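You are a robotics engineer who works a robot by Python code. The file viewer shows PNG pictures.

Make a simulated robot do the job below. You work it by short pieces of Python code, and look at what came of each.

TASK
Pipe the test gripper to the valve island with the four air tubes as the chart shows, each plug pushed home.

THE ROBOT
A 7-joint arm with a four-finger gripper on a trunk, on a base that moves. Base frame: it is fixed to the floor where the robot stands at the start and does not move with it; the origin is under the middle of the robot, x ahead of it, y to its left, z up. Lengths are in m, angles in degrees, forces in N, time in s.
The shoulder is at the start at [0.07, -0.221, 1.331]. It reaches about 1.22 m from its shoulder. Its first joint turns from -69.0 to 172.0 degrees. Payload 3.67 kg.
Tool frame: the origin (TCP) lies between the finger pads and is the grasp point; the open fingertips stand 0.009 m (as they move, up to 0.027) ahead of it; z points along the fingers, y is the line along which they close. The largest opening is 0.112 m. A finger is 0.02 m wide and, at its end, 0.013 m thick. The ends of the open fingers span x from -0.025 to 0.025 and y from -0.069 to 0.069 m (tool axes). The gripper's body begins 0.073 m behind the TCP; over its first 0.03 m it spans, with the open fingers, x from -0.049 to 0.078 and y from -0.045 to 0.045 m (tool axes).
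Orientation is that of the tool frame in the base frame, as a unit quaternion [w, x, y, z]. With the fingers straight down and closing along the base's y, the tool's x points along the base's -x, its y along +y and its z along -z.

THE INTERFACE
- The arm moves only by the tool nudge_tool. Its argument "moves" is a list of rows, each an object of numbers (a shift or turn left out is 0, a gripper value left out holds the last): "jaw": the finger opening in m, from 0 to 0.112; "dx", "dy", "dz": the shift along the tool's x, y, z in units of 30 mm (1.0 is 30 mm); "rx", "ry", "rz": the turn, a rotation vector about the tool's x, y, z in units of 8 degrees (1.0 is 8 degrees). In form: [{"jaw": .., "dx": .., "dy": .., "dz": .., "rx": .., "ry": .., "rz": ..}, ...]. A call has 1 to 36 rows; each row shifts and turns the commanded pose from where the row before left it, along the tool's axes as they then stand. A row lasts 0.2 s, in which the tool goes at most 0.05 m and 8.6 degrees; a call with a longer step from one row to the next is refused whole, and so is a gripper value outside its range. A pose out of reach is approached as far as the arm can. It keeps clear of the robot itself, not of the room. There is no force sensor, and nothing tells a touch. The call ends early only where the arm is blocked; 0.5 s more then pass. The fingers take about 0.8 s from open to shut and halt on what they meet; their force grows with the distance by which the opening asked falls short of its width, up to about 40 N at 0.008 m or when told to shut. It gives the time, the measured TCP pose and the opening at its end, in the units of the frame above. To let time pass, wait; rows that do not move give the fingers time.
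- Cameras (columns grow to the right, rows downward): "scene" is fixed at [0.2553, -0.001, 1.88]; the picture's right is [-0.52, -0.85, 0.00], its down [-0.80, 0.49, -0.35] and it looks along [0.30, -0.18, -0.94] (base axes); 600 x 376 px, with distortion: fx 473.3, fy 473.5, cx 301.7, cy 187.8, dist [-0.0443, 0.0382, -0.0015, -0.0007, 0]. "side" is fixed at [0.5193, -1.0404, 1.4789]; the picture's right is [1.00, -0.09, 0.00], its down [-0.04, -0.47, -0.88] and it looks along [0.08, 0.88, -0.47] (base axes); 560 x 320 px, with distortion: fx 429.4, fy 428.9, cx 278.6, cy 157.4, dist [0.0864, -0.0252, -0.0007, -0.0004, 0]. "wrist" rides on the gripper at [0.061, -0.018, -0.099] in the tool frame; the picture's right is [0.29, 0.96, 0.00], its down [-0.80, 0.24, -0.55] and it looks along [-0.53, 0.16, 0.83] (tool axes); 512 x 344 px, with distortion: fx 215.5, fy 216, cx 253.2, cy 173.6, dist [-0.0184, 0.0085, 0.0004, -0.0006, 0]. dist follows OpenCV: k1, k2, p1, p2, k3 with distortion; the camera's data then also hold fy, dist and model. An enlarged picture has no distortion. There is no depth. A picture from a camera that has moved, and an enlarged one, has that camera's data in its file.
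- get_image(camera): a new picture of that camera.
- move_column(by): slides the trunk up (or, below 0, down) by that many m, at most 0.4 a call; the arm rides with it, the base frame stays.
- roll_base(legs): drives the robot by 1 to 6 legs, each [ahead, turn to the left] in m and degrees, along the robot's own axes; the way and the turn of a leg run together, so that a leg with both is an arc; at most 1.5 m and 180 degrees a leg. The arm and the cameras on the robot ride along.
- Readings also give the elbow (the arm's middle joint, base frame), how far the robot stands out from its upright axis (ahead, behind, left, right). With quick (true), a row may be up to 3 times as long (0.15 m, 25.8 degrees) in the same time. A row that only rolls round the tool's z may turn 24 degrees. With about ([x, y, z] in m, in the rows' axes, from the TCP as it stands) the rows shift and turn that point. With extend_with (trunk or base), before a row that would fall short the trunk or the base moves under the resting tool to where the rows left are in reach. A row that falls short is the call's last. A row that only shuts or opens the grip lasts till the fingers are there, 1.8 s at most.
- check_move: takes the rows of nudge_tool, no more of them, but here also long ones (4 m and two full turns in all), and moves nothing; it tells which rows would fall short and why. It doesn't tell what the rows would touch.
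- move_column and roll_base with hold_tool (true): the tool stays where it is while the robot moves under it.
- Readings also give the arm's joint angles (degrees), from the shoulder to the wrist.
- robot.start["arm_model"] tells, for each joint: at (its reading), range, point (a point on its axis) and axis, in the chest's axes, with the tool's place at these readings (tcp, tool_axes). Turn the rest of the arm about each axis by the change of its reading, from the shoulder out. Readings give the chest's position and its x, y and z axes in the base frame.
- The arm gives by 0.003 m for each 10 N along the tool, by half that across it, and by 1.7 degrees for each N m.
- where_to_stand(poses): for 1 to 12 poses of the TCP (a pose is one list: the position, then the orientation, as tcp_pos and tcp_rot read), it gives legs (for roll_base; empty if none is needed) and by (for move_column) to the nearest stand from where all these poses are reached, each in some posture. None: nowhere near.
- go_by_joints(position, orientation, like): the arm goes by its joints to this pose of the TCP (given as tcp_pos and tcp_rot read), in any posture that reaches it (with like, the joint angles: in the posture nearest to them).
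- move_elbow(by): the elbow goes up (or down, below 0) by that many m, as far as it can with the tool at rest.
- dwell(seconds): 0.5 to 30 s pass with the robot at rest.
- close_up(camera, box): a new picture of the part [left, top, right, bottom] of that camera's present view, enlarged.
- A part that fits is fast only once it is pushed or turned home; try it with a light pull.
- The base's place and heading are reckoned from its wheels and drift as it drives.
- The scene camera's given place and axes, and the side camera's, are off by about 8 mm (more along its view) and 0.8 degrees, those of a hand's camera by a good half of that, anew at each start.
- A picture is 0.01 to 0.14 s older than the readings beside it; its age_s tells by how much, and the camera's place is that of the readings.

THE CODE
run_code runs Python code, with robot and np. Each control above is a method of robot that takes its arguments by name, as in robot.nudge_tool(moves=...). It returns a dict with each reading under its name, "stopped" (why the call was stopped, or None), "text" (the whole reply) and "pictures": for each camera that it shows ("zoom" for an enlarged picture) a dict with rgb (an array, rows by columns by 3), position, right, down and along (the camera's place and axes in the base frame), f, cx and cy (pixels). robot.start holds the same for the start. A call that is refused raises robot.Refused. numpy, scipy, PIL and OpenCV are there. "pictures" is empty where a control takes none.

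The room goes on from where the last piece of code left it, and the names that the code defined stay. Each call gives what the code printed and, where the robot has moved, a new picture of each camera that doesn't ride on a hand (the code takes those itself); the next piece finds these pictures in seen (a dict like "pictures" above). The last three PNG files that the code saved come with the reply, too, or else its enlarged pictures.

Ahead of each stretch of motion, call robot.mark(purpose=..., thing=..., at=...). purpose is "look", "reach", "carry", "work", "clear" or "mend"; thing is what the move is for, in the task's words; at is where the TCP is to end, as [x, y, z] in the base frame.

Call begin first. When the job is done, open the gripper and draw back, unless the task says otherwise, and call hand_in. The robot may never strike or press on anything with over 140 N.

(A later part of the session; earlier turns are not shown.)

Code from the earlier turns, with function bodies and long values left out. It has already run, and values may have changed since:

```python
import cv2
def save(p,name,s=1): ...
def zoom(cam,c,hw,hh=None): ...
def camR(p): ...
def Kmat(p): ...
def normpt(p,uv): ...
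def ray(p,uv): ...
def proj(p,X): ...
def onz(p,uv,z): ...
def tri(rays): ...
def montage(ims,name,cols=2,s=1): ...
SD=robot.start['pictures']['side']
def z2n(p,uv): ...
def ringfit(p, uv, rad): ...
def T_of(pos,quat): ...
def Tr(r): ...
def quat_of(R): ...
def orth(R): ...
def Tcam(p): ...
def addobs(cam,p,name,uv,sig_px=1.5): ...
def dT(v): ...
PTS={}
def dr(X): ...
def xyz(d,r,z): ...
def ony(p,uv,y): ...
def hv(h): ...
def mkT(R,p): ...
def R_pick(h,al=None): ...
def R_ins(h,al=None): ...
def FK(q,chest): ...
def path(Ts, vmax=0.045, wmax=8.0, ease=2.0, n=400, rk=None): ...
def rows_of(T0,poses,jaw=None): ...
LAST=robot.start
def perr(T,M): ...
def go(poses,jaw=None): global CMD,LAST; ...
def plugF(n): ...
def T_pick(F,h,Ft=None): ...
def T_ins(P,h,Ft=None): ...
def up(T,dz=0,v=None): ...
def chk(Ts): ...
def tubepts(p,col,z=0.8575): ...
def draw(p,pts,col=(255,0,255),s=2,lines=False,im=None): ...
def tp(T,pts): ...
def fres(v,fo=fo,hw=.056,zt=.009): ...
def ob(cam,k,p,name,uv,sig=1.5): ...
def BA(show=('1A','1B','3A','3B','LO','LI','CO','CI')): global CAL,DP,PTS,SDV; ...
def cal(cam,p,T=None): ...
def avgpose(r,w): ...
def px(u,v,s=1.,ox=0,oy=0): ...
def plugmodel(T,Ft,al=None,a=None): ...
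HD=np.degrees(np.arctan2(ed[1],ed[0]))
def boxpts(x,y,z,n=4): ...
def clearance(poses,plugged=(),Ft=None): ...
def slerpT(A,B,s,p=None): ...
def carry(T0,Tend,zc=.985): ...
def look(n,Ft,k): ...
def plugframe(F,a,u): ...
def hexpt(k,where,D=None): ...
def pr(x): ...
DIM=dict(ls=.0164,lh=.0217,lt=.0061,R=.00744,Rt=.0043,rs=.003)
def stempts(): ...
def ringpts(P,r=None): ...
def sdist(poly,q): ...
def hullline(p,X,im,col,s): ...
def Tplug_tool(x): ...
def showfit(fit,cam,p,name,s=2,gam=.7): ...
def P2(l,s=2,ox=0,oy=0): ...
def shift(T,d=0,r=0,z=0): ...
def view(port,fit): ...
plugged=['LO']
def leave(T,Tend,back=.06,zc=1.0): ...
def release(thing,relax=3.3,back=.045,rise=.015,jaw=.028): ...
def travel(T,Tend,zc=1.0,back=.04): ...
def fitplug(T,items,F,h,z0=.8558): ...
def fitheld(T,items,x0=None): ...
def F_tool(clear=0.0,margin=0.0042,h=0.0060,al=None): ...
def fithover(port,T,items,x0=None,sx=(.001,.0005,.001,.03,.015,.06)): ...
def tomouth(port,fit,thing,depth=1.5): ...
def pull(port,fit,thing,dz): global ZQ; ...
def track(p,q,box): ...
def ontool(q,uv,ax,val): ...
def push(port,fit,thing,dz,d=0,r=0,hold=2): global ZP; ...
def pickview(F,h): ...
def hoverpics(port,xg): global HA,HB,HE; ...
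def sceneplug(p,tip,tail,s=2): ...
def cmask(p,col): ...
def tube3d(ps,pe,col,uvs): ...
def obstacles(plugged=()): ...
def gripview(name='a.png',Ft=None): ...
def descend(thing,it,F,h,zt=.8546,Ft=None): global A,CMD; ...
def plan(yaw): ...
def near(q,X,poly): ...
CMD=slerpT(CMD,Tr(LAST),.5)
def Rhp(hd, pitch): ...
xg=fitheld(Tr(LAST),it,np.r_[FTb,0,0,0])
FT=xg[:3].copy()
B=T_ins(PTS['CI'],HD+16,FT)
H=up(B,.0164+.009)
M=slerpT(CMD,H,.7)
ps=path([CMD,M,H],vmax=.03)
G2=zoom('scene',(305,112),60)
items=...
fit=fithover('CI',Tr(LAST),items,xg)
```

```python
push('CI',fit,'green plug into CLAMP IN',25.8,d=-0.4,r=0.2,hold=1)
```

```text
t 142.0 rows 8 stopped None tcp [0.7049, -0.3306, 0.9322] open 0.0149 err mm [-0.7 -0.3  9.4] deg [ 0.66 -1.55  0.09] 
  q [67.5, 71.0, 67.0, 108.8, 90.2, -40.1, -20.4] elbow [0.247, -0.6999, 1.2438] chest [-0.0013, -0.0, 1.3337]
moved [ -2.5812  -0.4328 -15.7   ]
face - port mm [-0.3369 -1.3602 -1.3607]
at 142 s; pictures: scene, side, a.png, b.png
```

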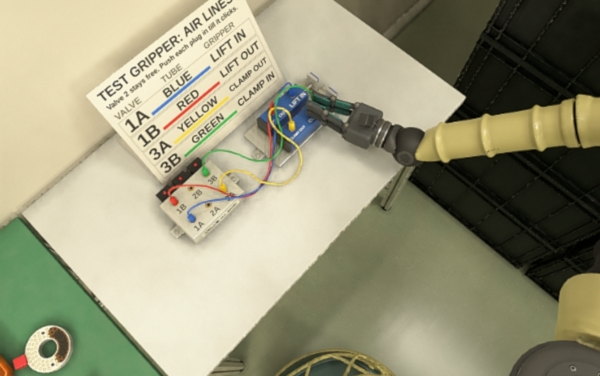

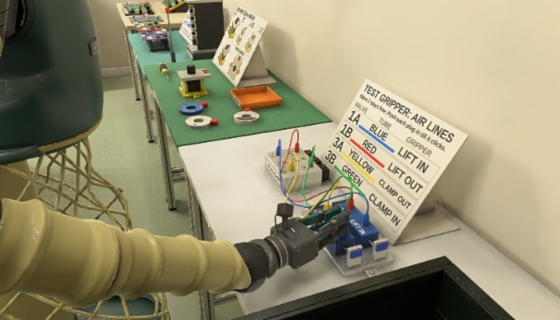

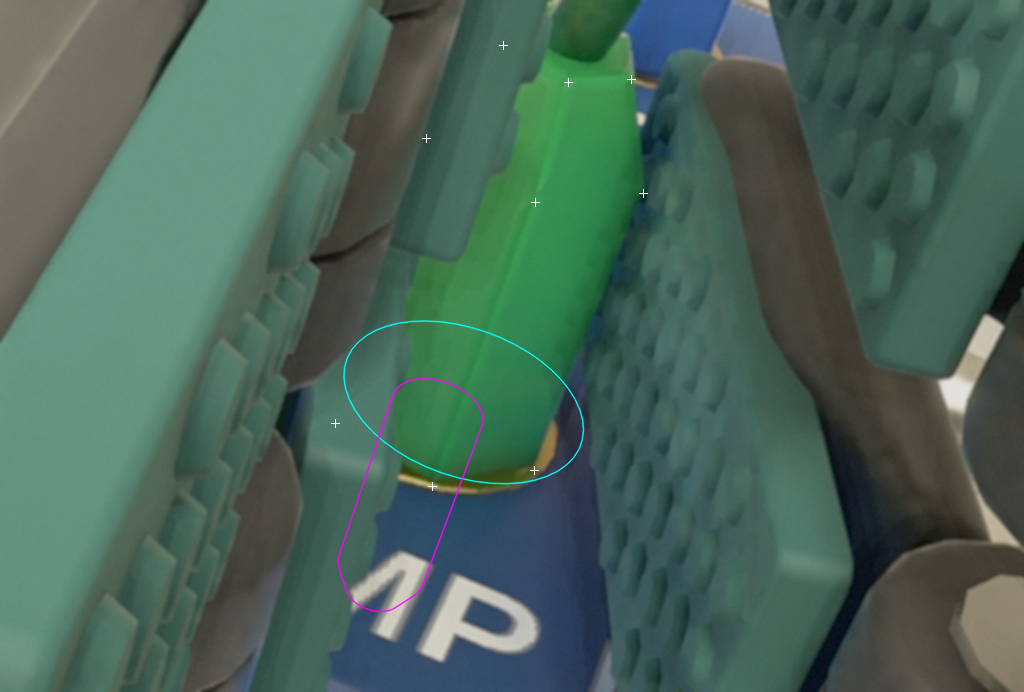

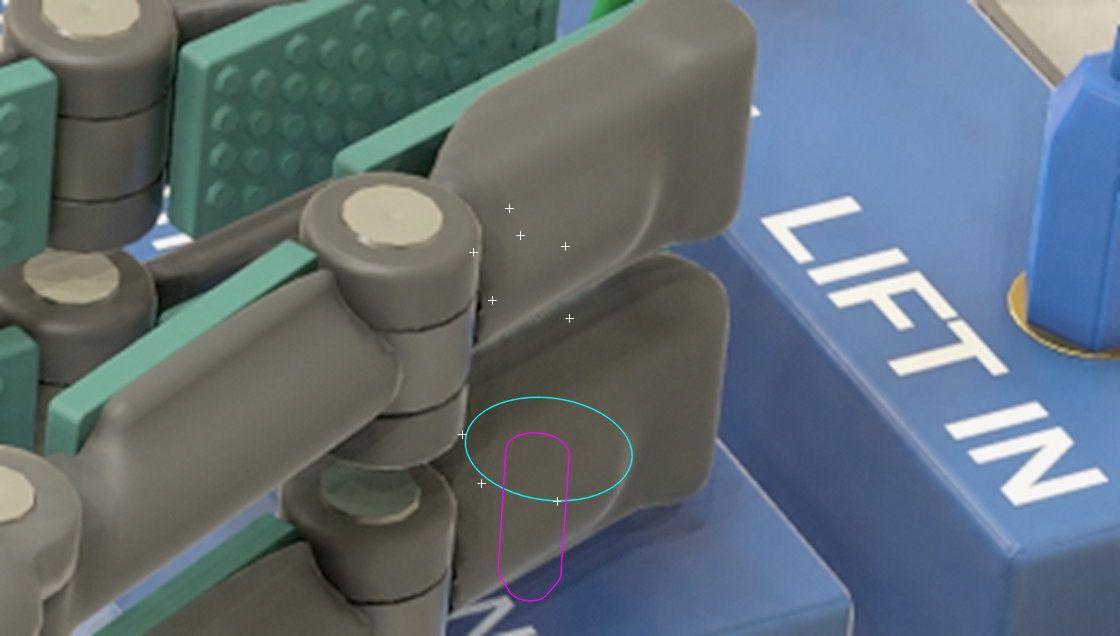

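```python
pull('CI',fit,'green plug in CLAMP IN (light pull)',11.7)
```

```text
t 142.8 rows 3 stopped None tcp [0.7072, -0.3315, 0.9322] open 0.0149 err mm [ 1.6 -1.2 -2.3] deg [ 0.39 -0.62  0.08] 
  q [68.1, 71.4, 66.9, 109.5, 91.0, -38.8, -20.8] elbow [0.2476, -0.7058, 1.2476] chest [0.0008, -0.0007, 1.3335]
moved [1.9602 1.5025 0.    ]
face - port mm [ 1.0678  0.1438 -1.7226]
px shift wrist (6 px = 1 mm) (array([-0.9795,  1.9474], dtype=float32), 0.99)
at 143 s; pictures: scene, side, a.png, b.png
```

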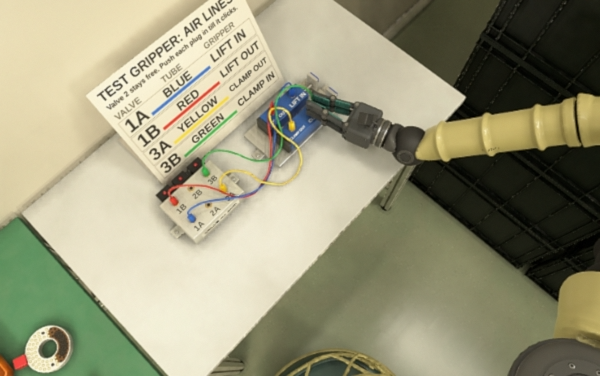

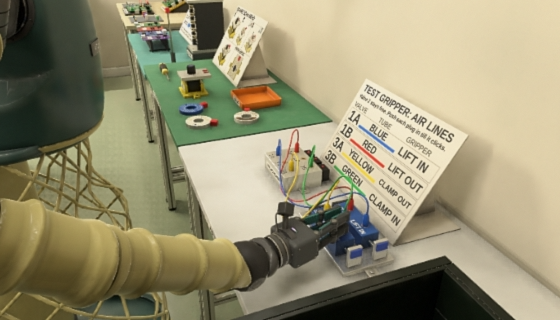

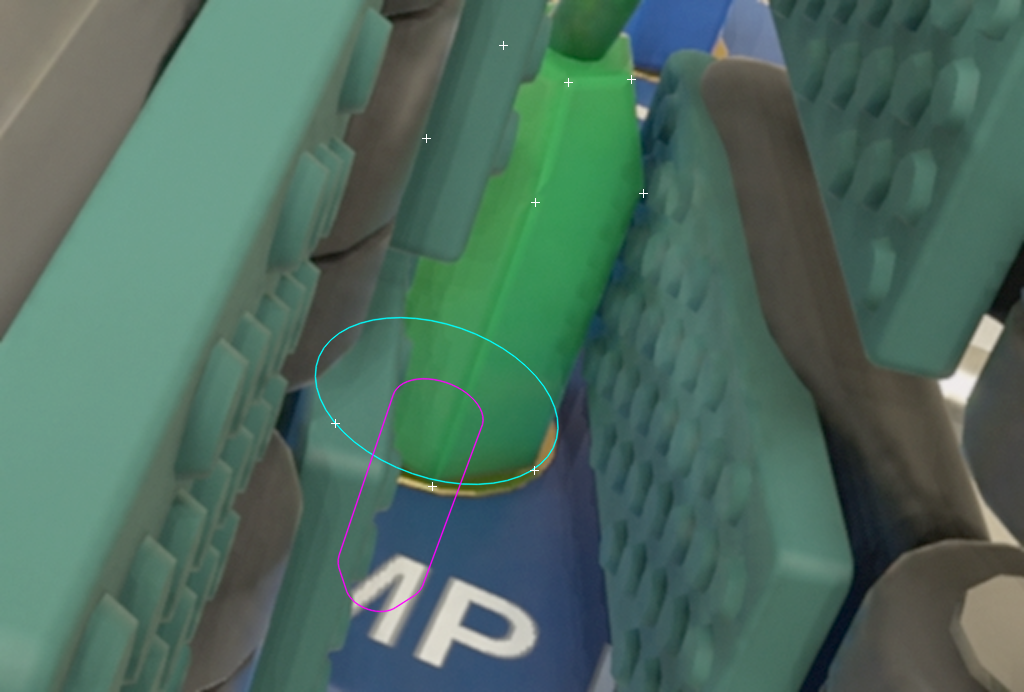

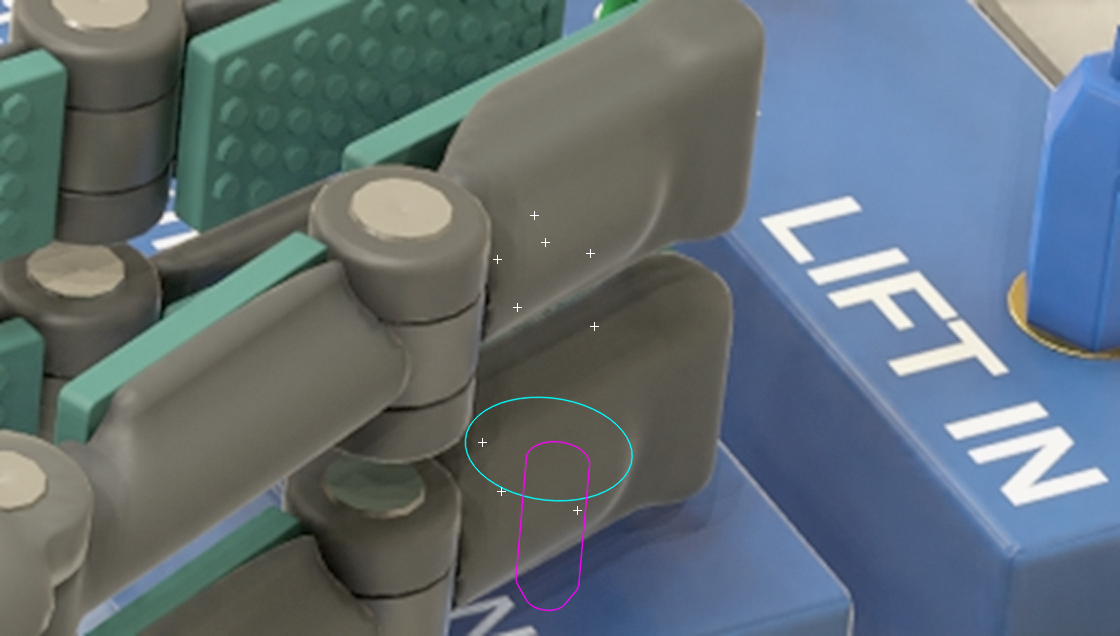

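```python
R0=shift(CMD,0,0,-1.5);f=R0[:3,2].copy();f[2]=0;f/=np.linalg.norm(f)
E=up(R0,.06,-f*.14);ps=path([R0,up(R0,.002,-f*.07),E],vmax=.035,ease=1.5)
clearance(ps,plugged)
assert 'every row' in chk([R0]+ps)['text']
robot.mark(purpose='clear',thing='green plug in CLAMP IN',at=E[:3,3].tolist())
r=go([R0,R0]+ps,[None,.028]+[.028]*3+[.05]*(len(ps)-3))
plugged.append('CI')
e=zoom('side',proj(cal('side',SD),(PTS['CI']+PTS['LO'])/2+[0,0,.015])[0],40);save(e,'a.png',2)
e2=zoom('side',proj(cal('side',SD),(PTS['1A']+PTS['3B'])/2+[0,0,.015])[0],36);save(e2,'b.png',2)
G2=zoom('scene',(250,150),110);save(G2,'c.png',2)
```

```text
table [38, 43, 55, 72, 90, 97]
  cyl [8, 15, 46, 80, 112, 123]
  rod [18, 25, 46, 77, 108, 119]
  CO [37, 57, 86, 115, 142, 152]
every row is in reach
t 145.1 rows 8 stopped None tcp [0.5877, -0.4065, 0.9918] open 0.0504 err mm [ 0.7 -1.8 -1.2] deg [ 0.26 -0.15  0.08] 
  q [71.2, 89.9, 63.5, 121.1, 77.0, -36.1, -11.5] elbow [0.0978, -0.7401, 1.3042] chest [0.0006, -0.0008, 1.3339]
at 145 s; pictures: scene, side, a.png, b.png, c.png
```

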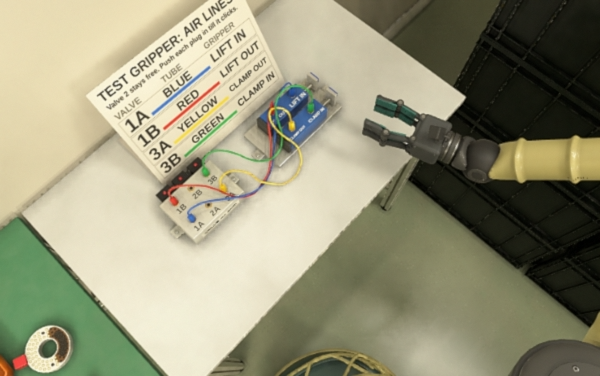

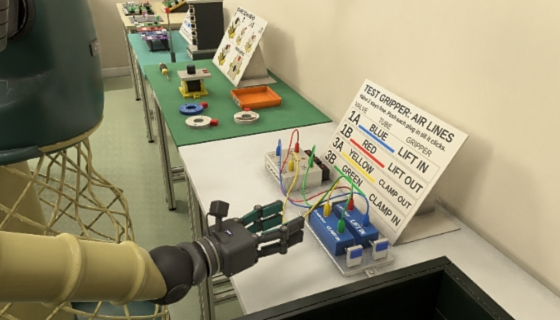

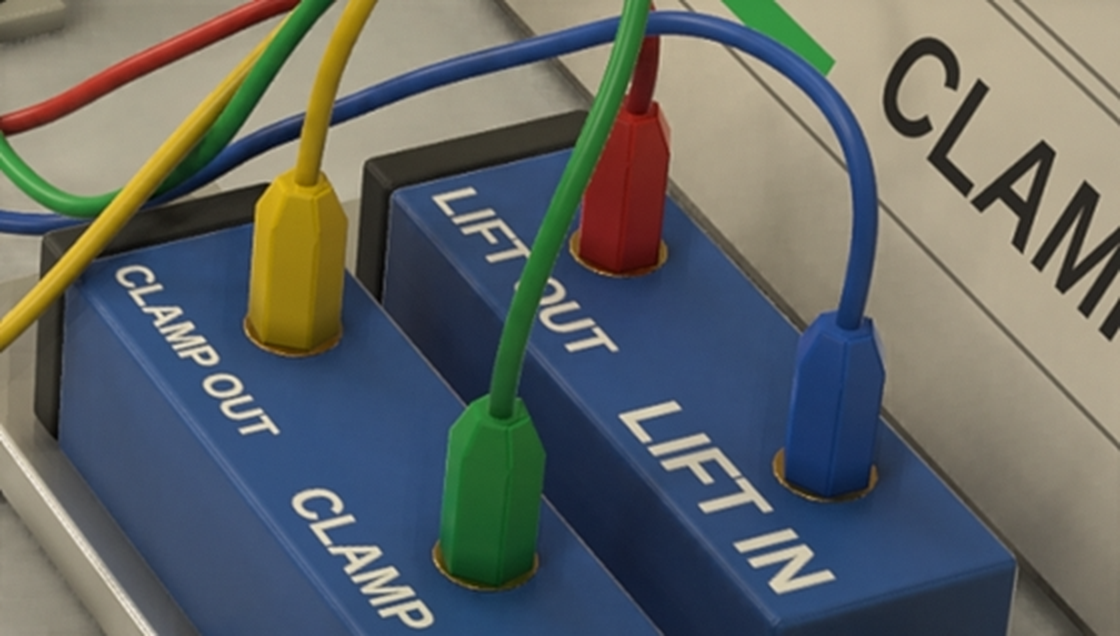

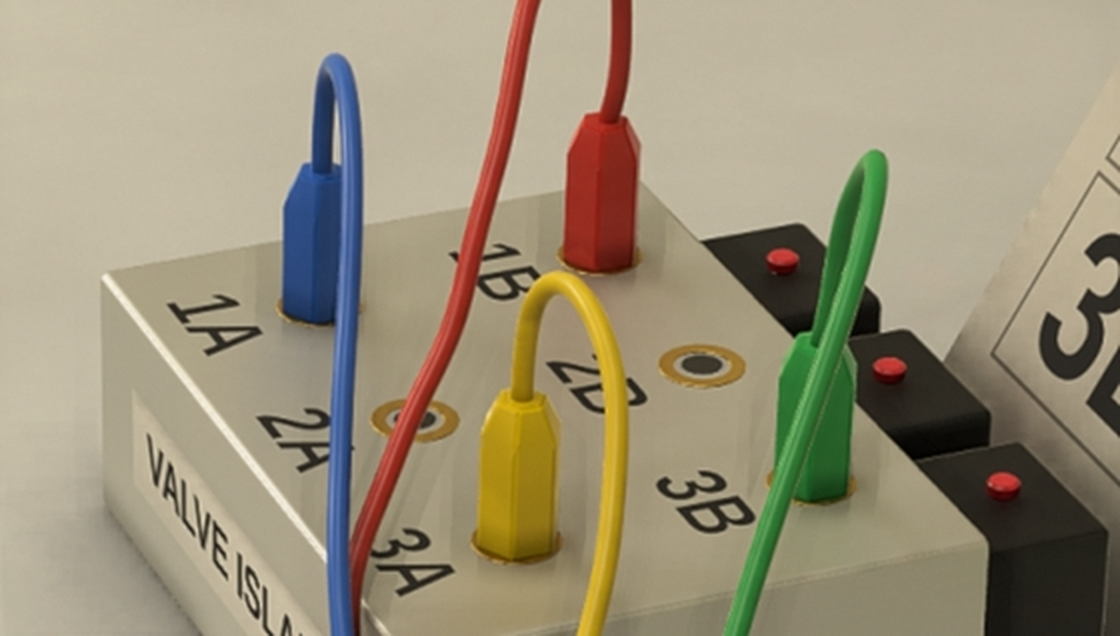

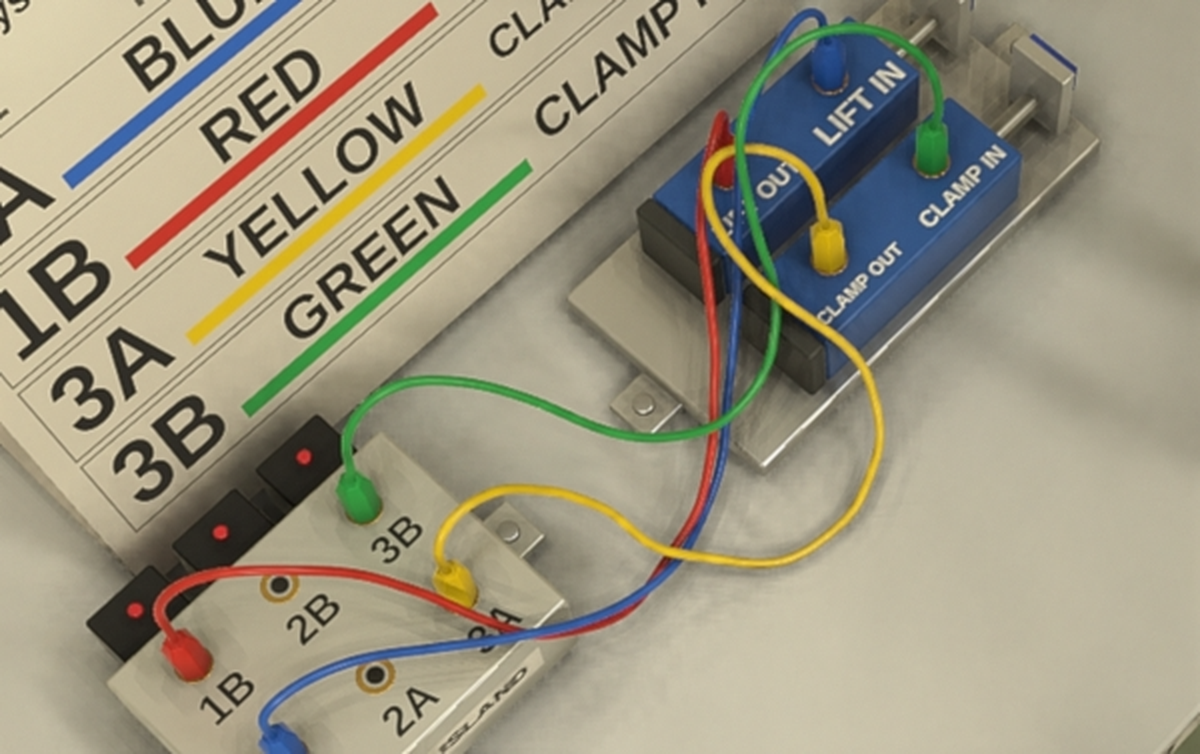

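```python
tiles=[]
for p in ['1A','1B','3A','3B','LI','LO','CO','CI']:
    z=zoom('side',proj(cal('side',SD),PTS[p]+[0,0,.006])[0],10)
    im=z['rgb'];hh,ww=im.shape[:2];im=np.ascontiguousarray(im[:,ww//2-150:ww//2+150]);cv2.putText(im,p,(5,25),0,.9,(255,255,255),2);tiles.append(im)
save(np.vstack([np.hstack(tiles[:4]),np.hstack(tiles[4:])]),'a.png')
c=zoom('scene',(185,92),115,95);save(c,'b.png',1.8)
now=robot.get_image(camera='scene')['pictures']['scene']['rgb'];st=robot.start['pictures']['scene']['rgb']
n2=robot.get_image(camera='side')['pictures']['side']['rgb'];s2=robot.start['pictures']['side']['rgb']
pad=lambda x:np.pad(x,((0,0),(0,40),(0,0)))
save(np.vstack([np.hstack([st,now]),np.hstack([pad(s2),pad(n2)])]),'c.png')
```

```text
at 145 s; pictures: a.png, b.png, c.png
```

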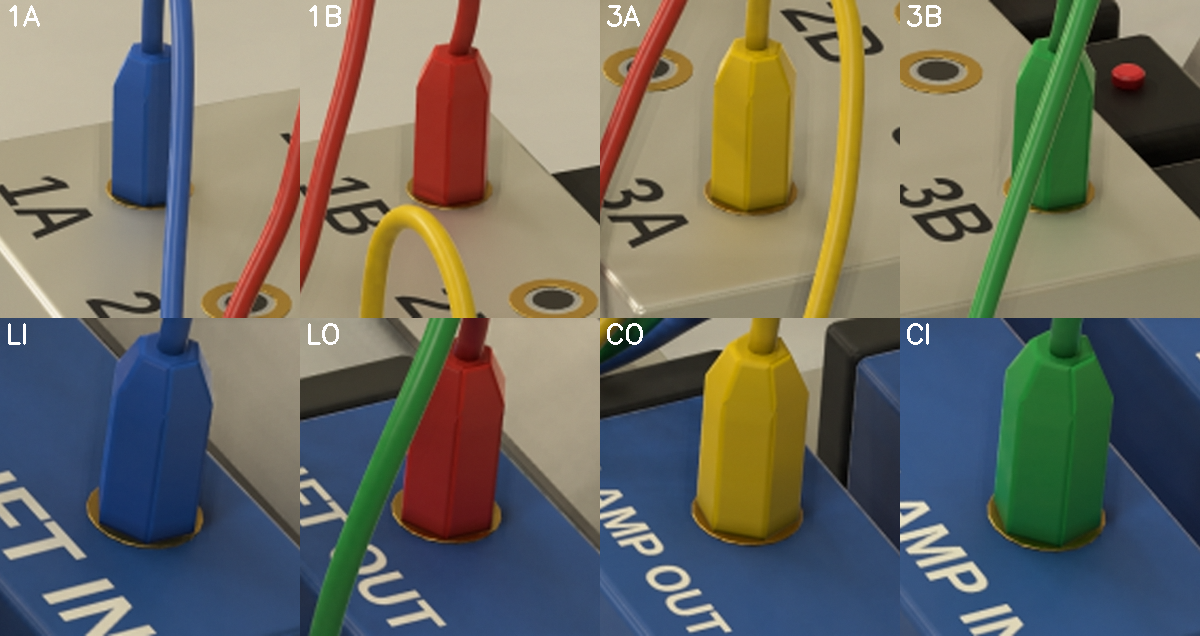

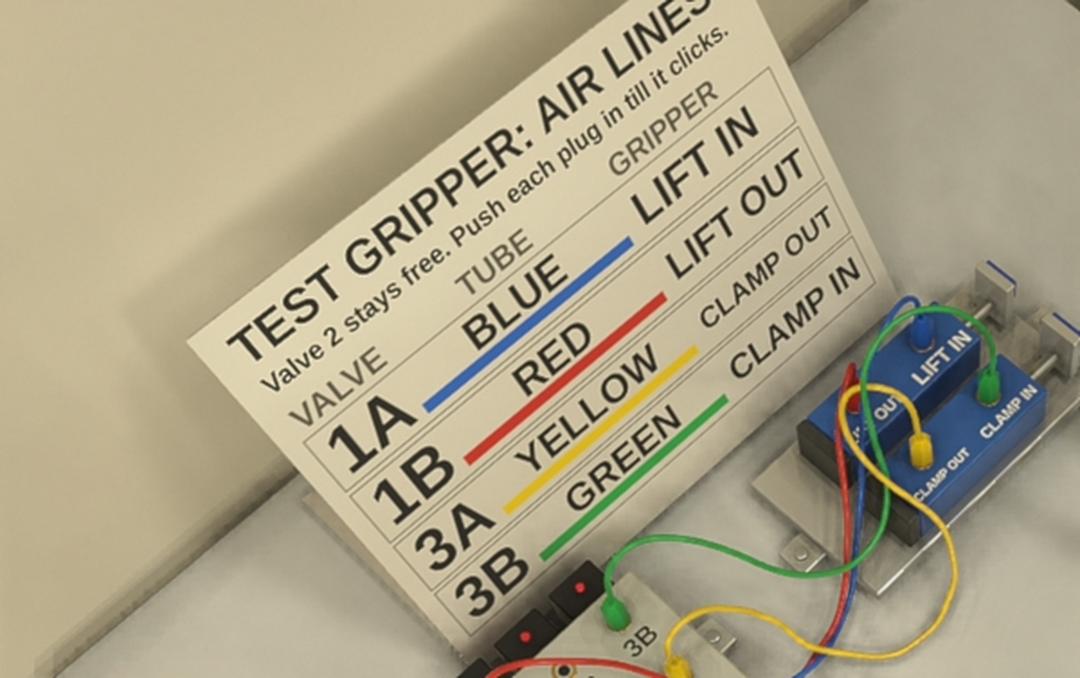

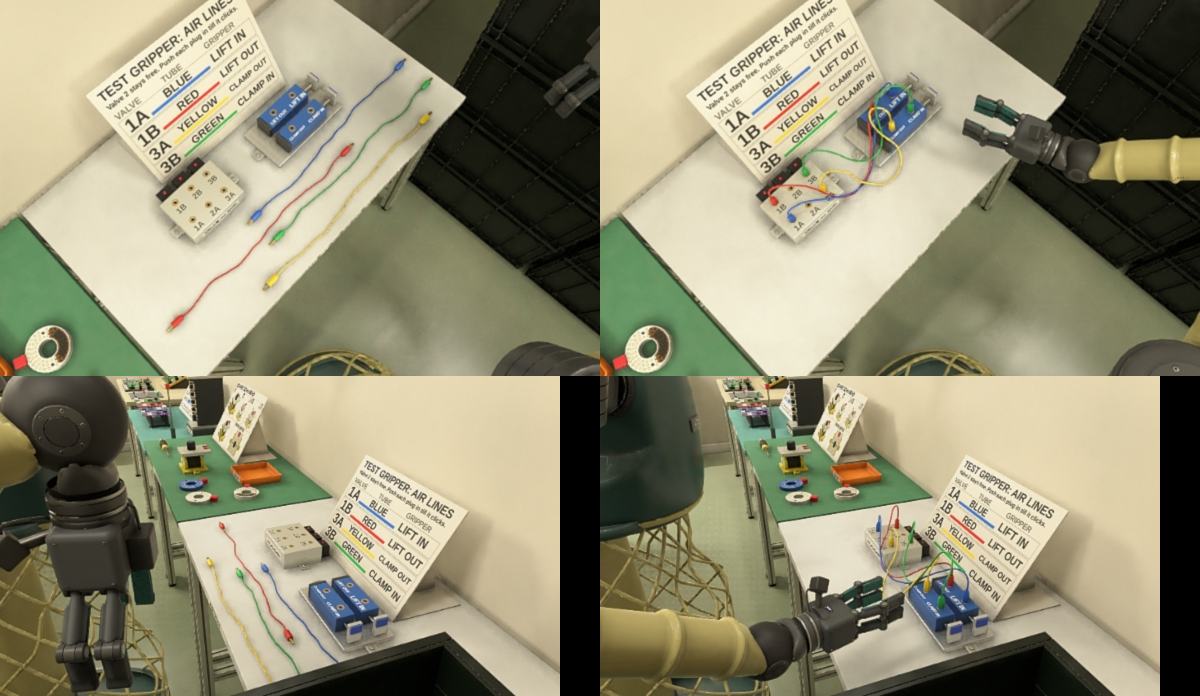

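```python
tiles=[]
for p in ['1A','1B','3A','3B','LI','LO','CO','CI']:
    z=zoom('side',proj(cal('side',SD),PTS[p]+[0,0,.012])[0],13);q=cal('side',z)
    im=cv2.resize((255*(z['rgb']/255.)**.75).astype(np.uint8),None,fx=1.5,fy=1.5,interpolation=cv2.INTER_CUBIC)
    hullline(q,ringpts(PTS[p]),im,(0,255,255),1.5);hullline(q,ringpts(PTS[p]+[0,0,DIM['lh']+DIM['lt']],DIM['Rt']),im,(255,0,255),1.5)
    hh,ww=im.shape[:2];im=np.ascontiguousarray(im[40:-40,ww//2-140:ww//2+140]);cv2.putText(im,p,(5,25),0,.9,(255,255,255),2);tiles.append(im)
save(np.vstack([np.hstack(tiles[:4]),np.hstack(tiles[4:])]),'a.png')
```

```text
at 145 s; pictures: a.png
```

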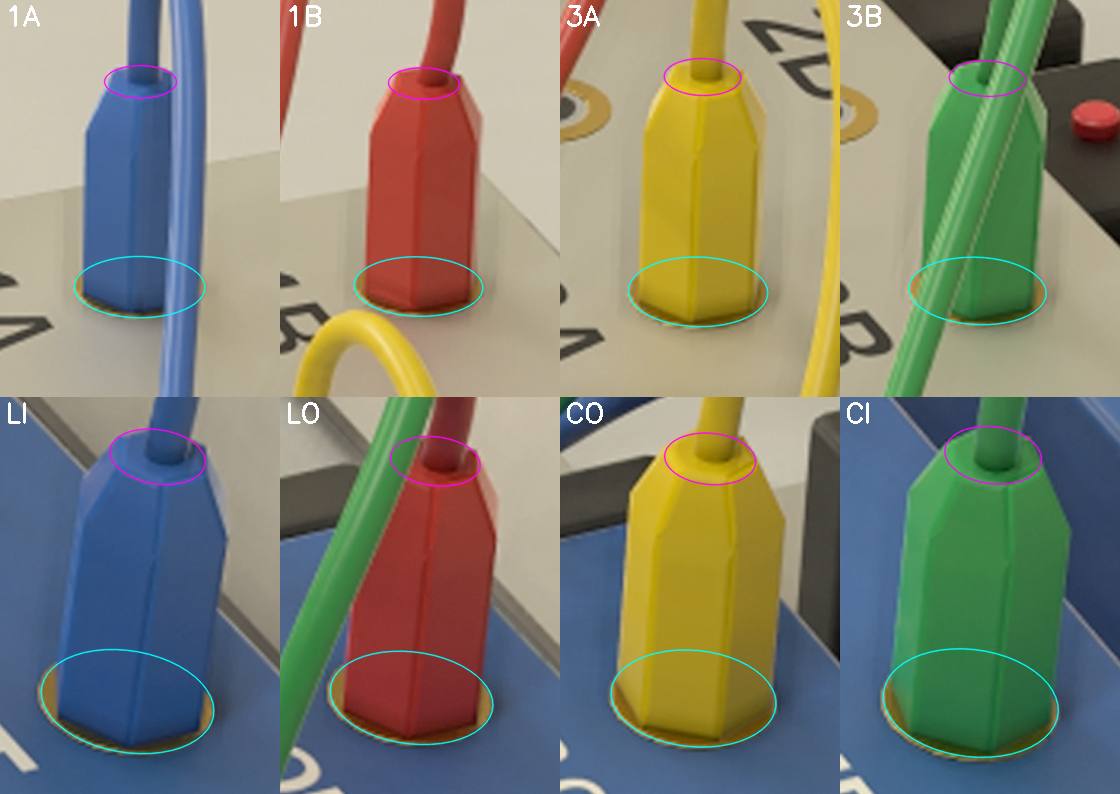

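Request:
hand_in()

```text
Handed in.
```

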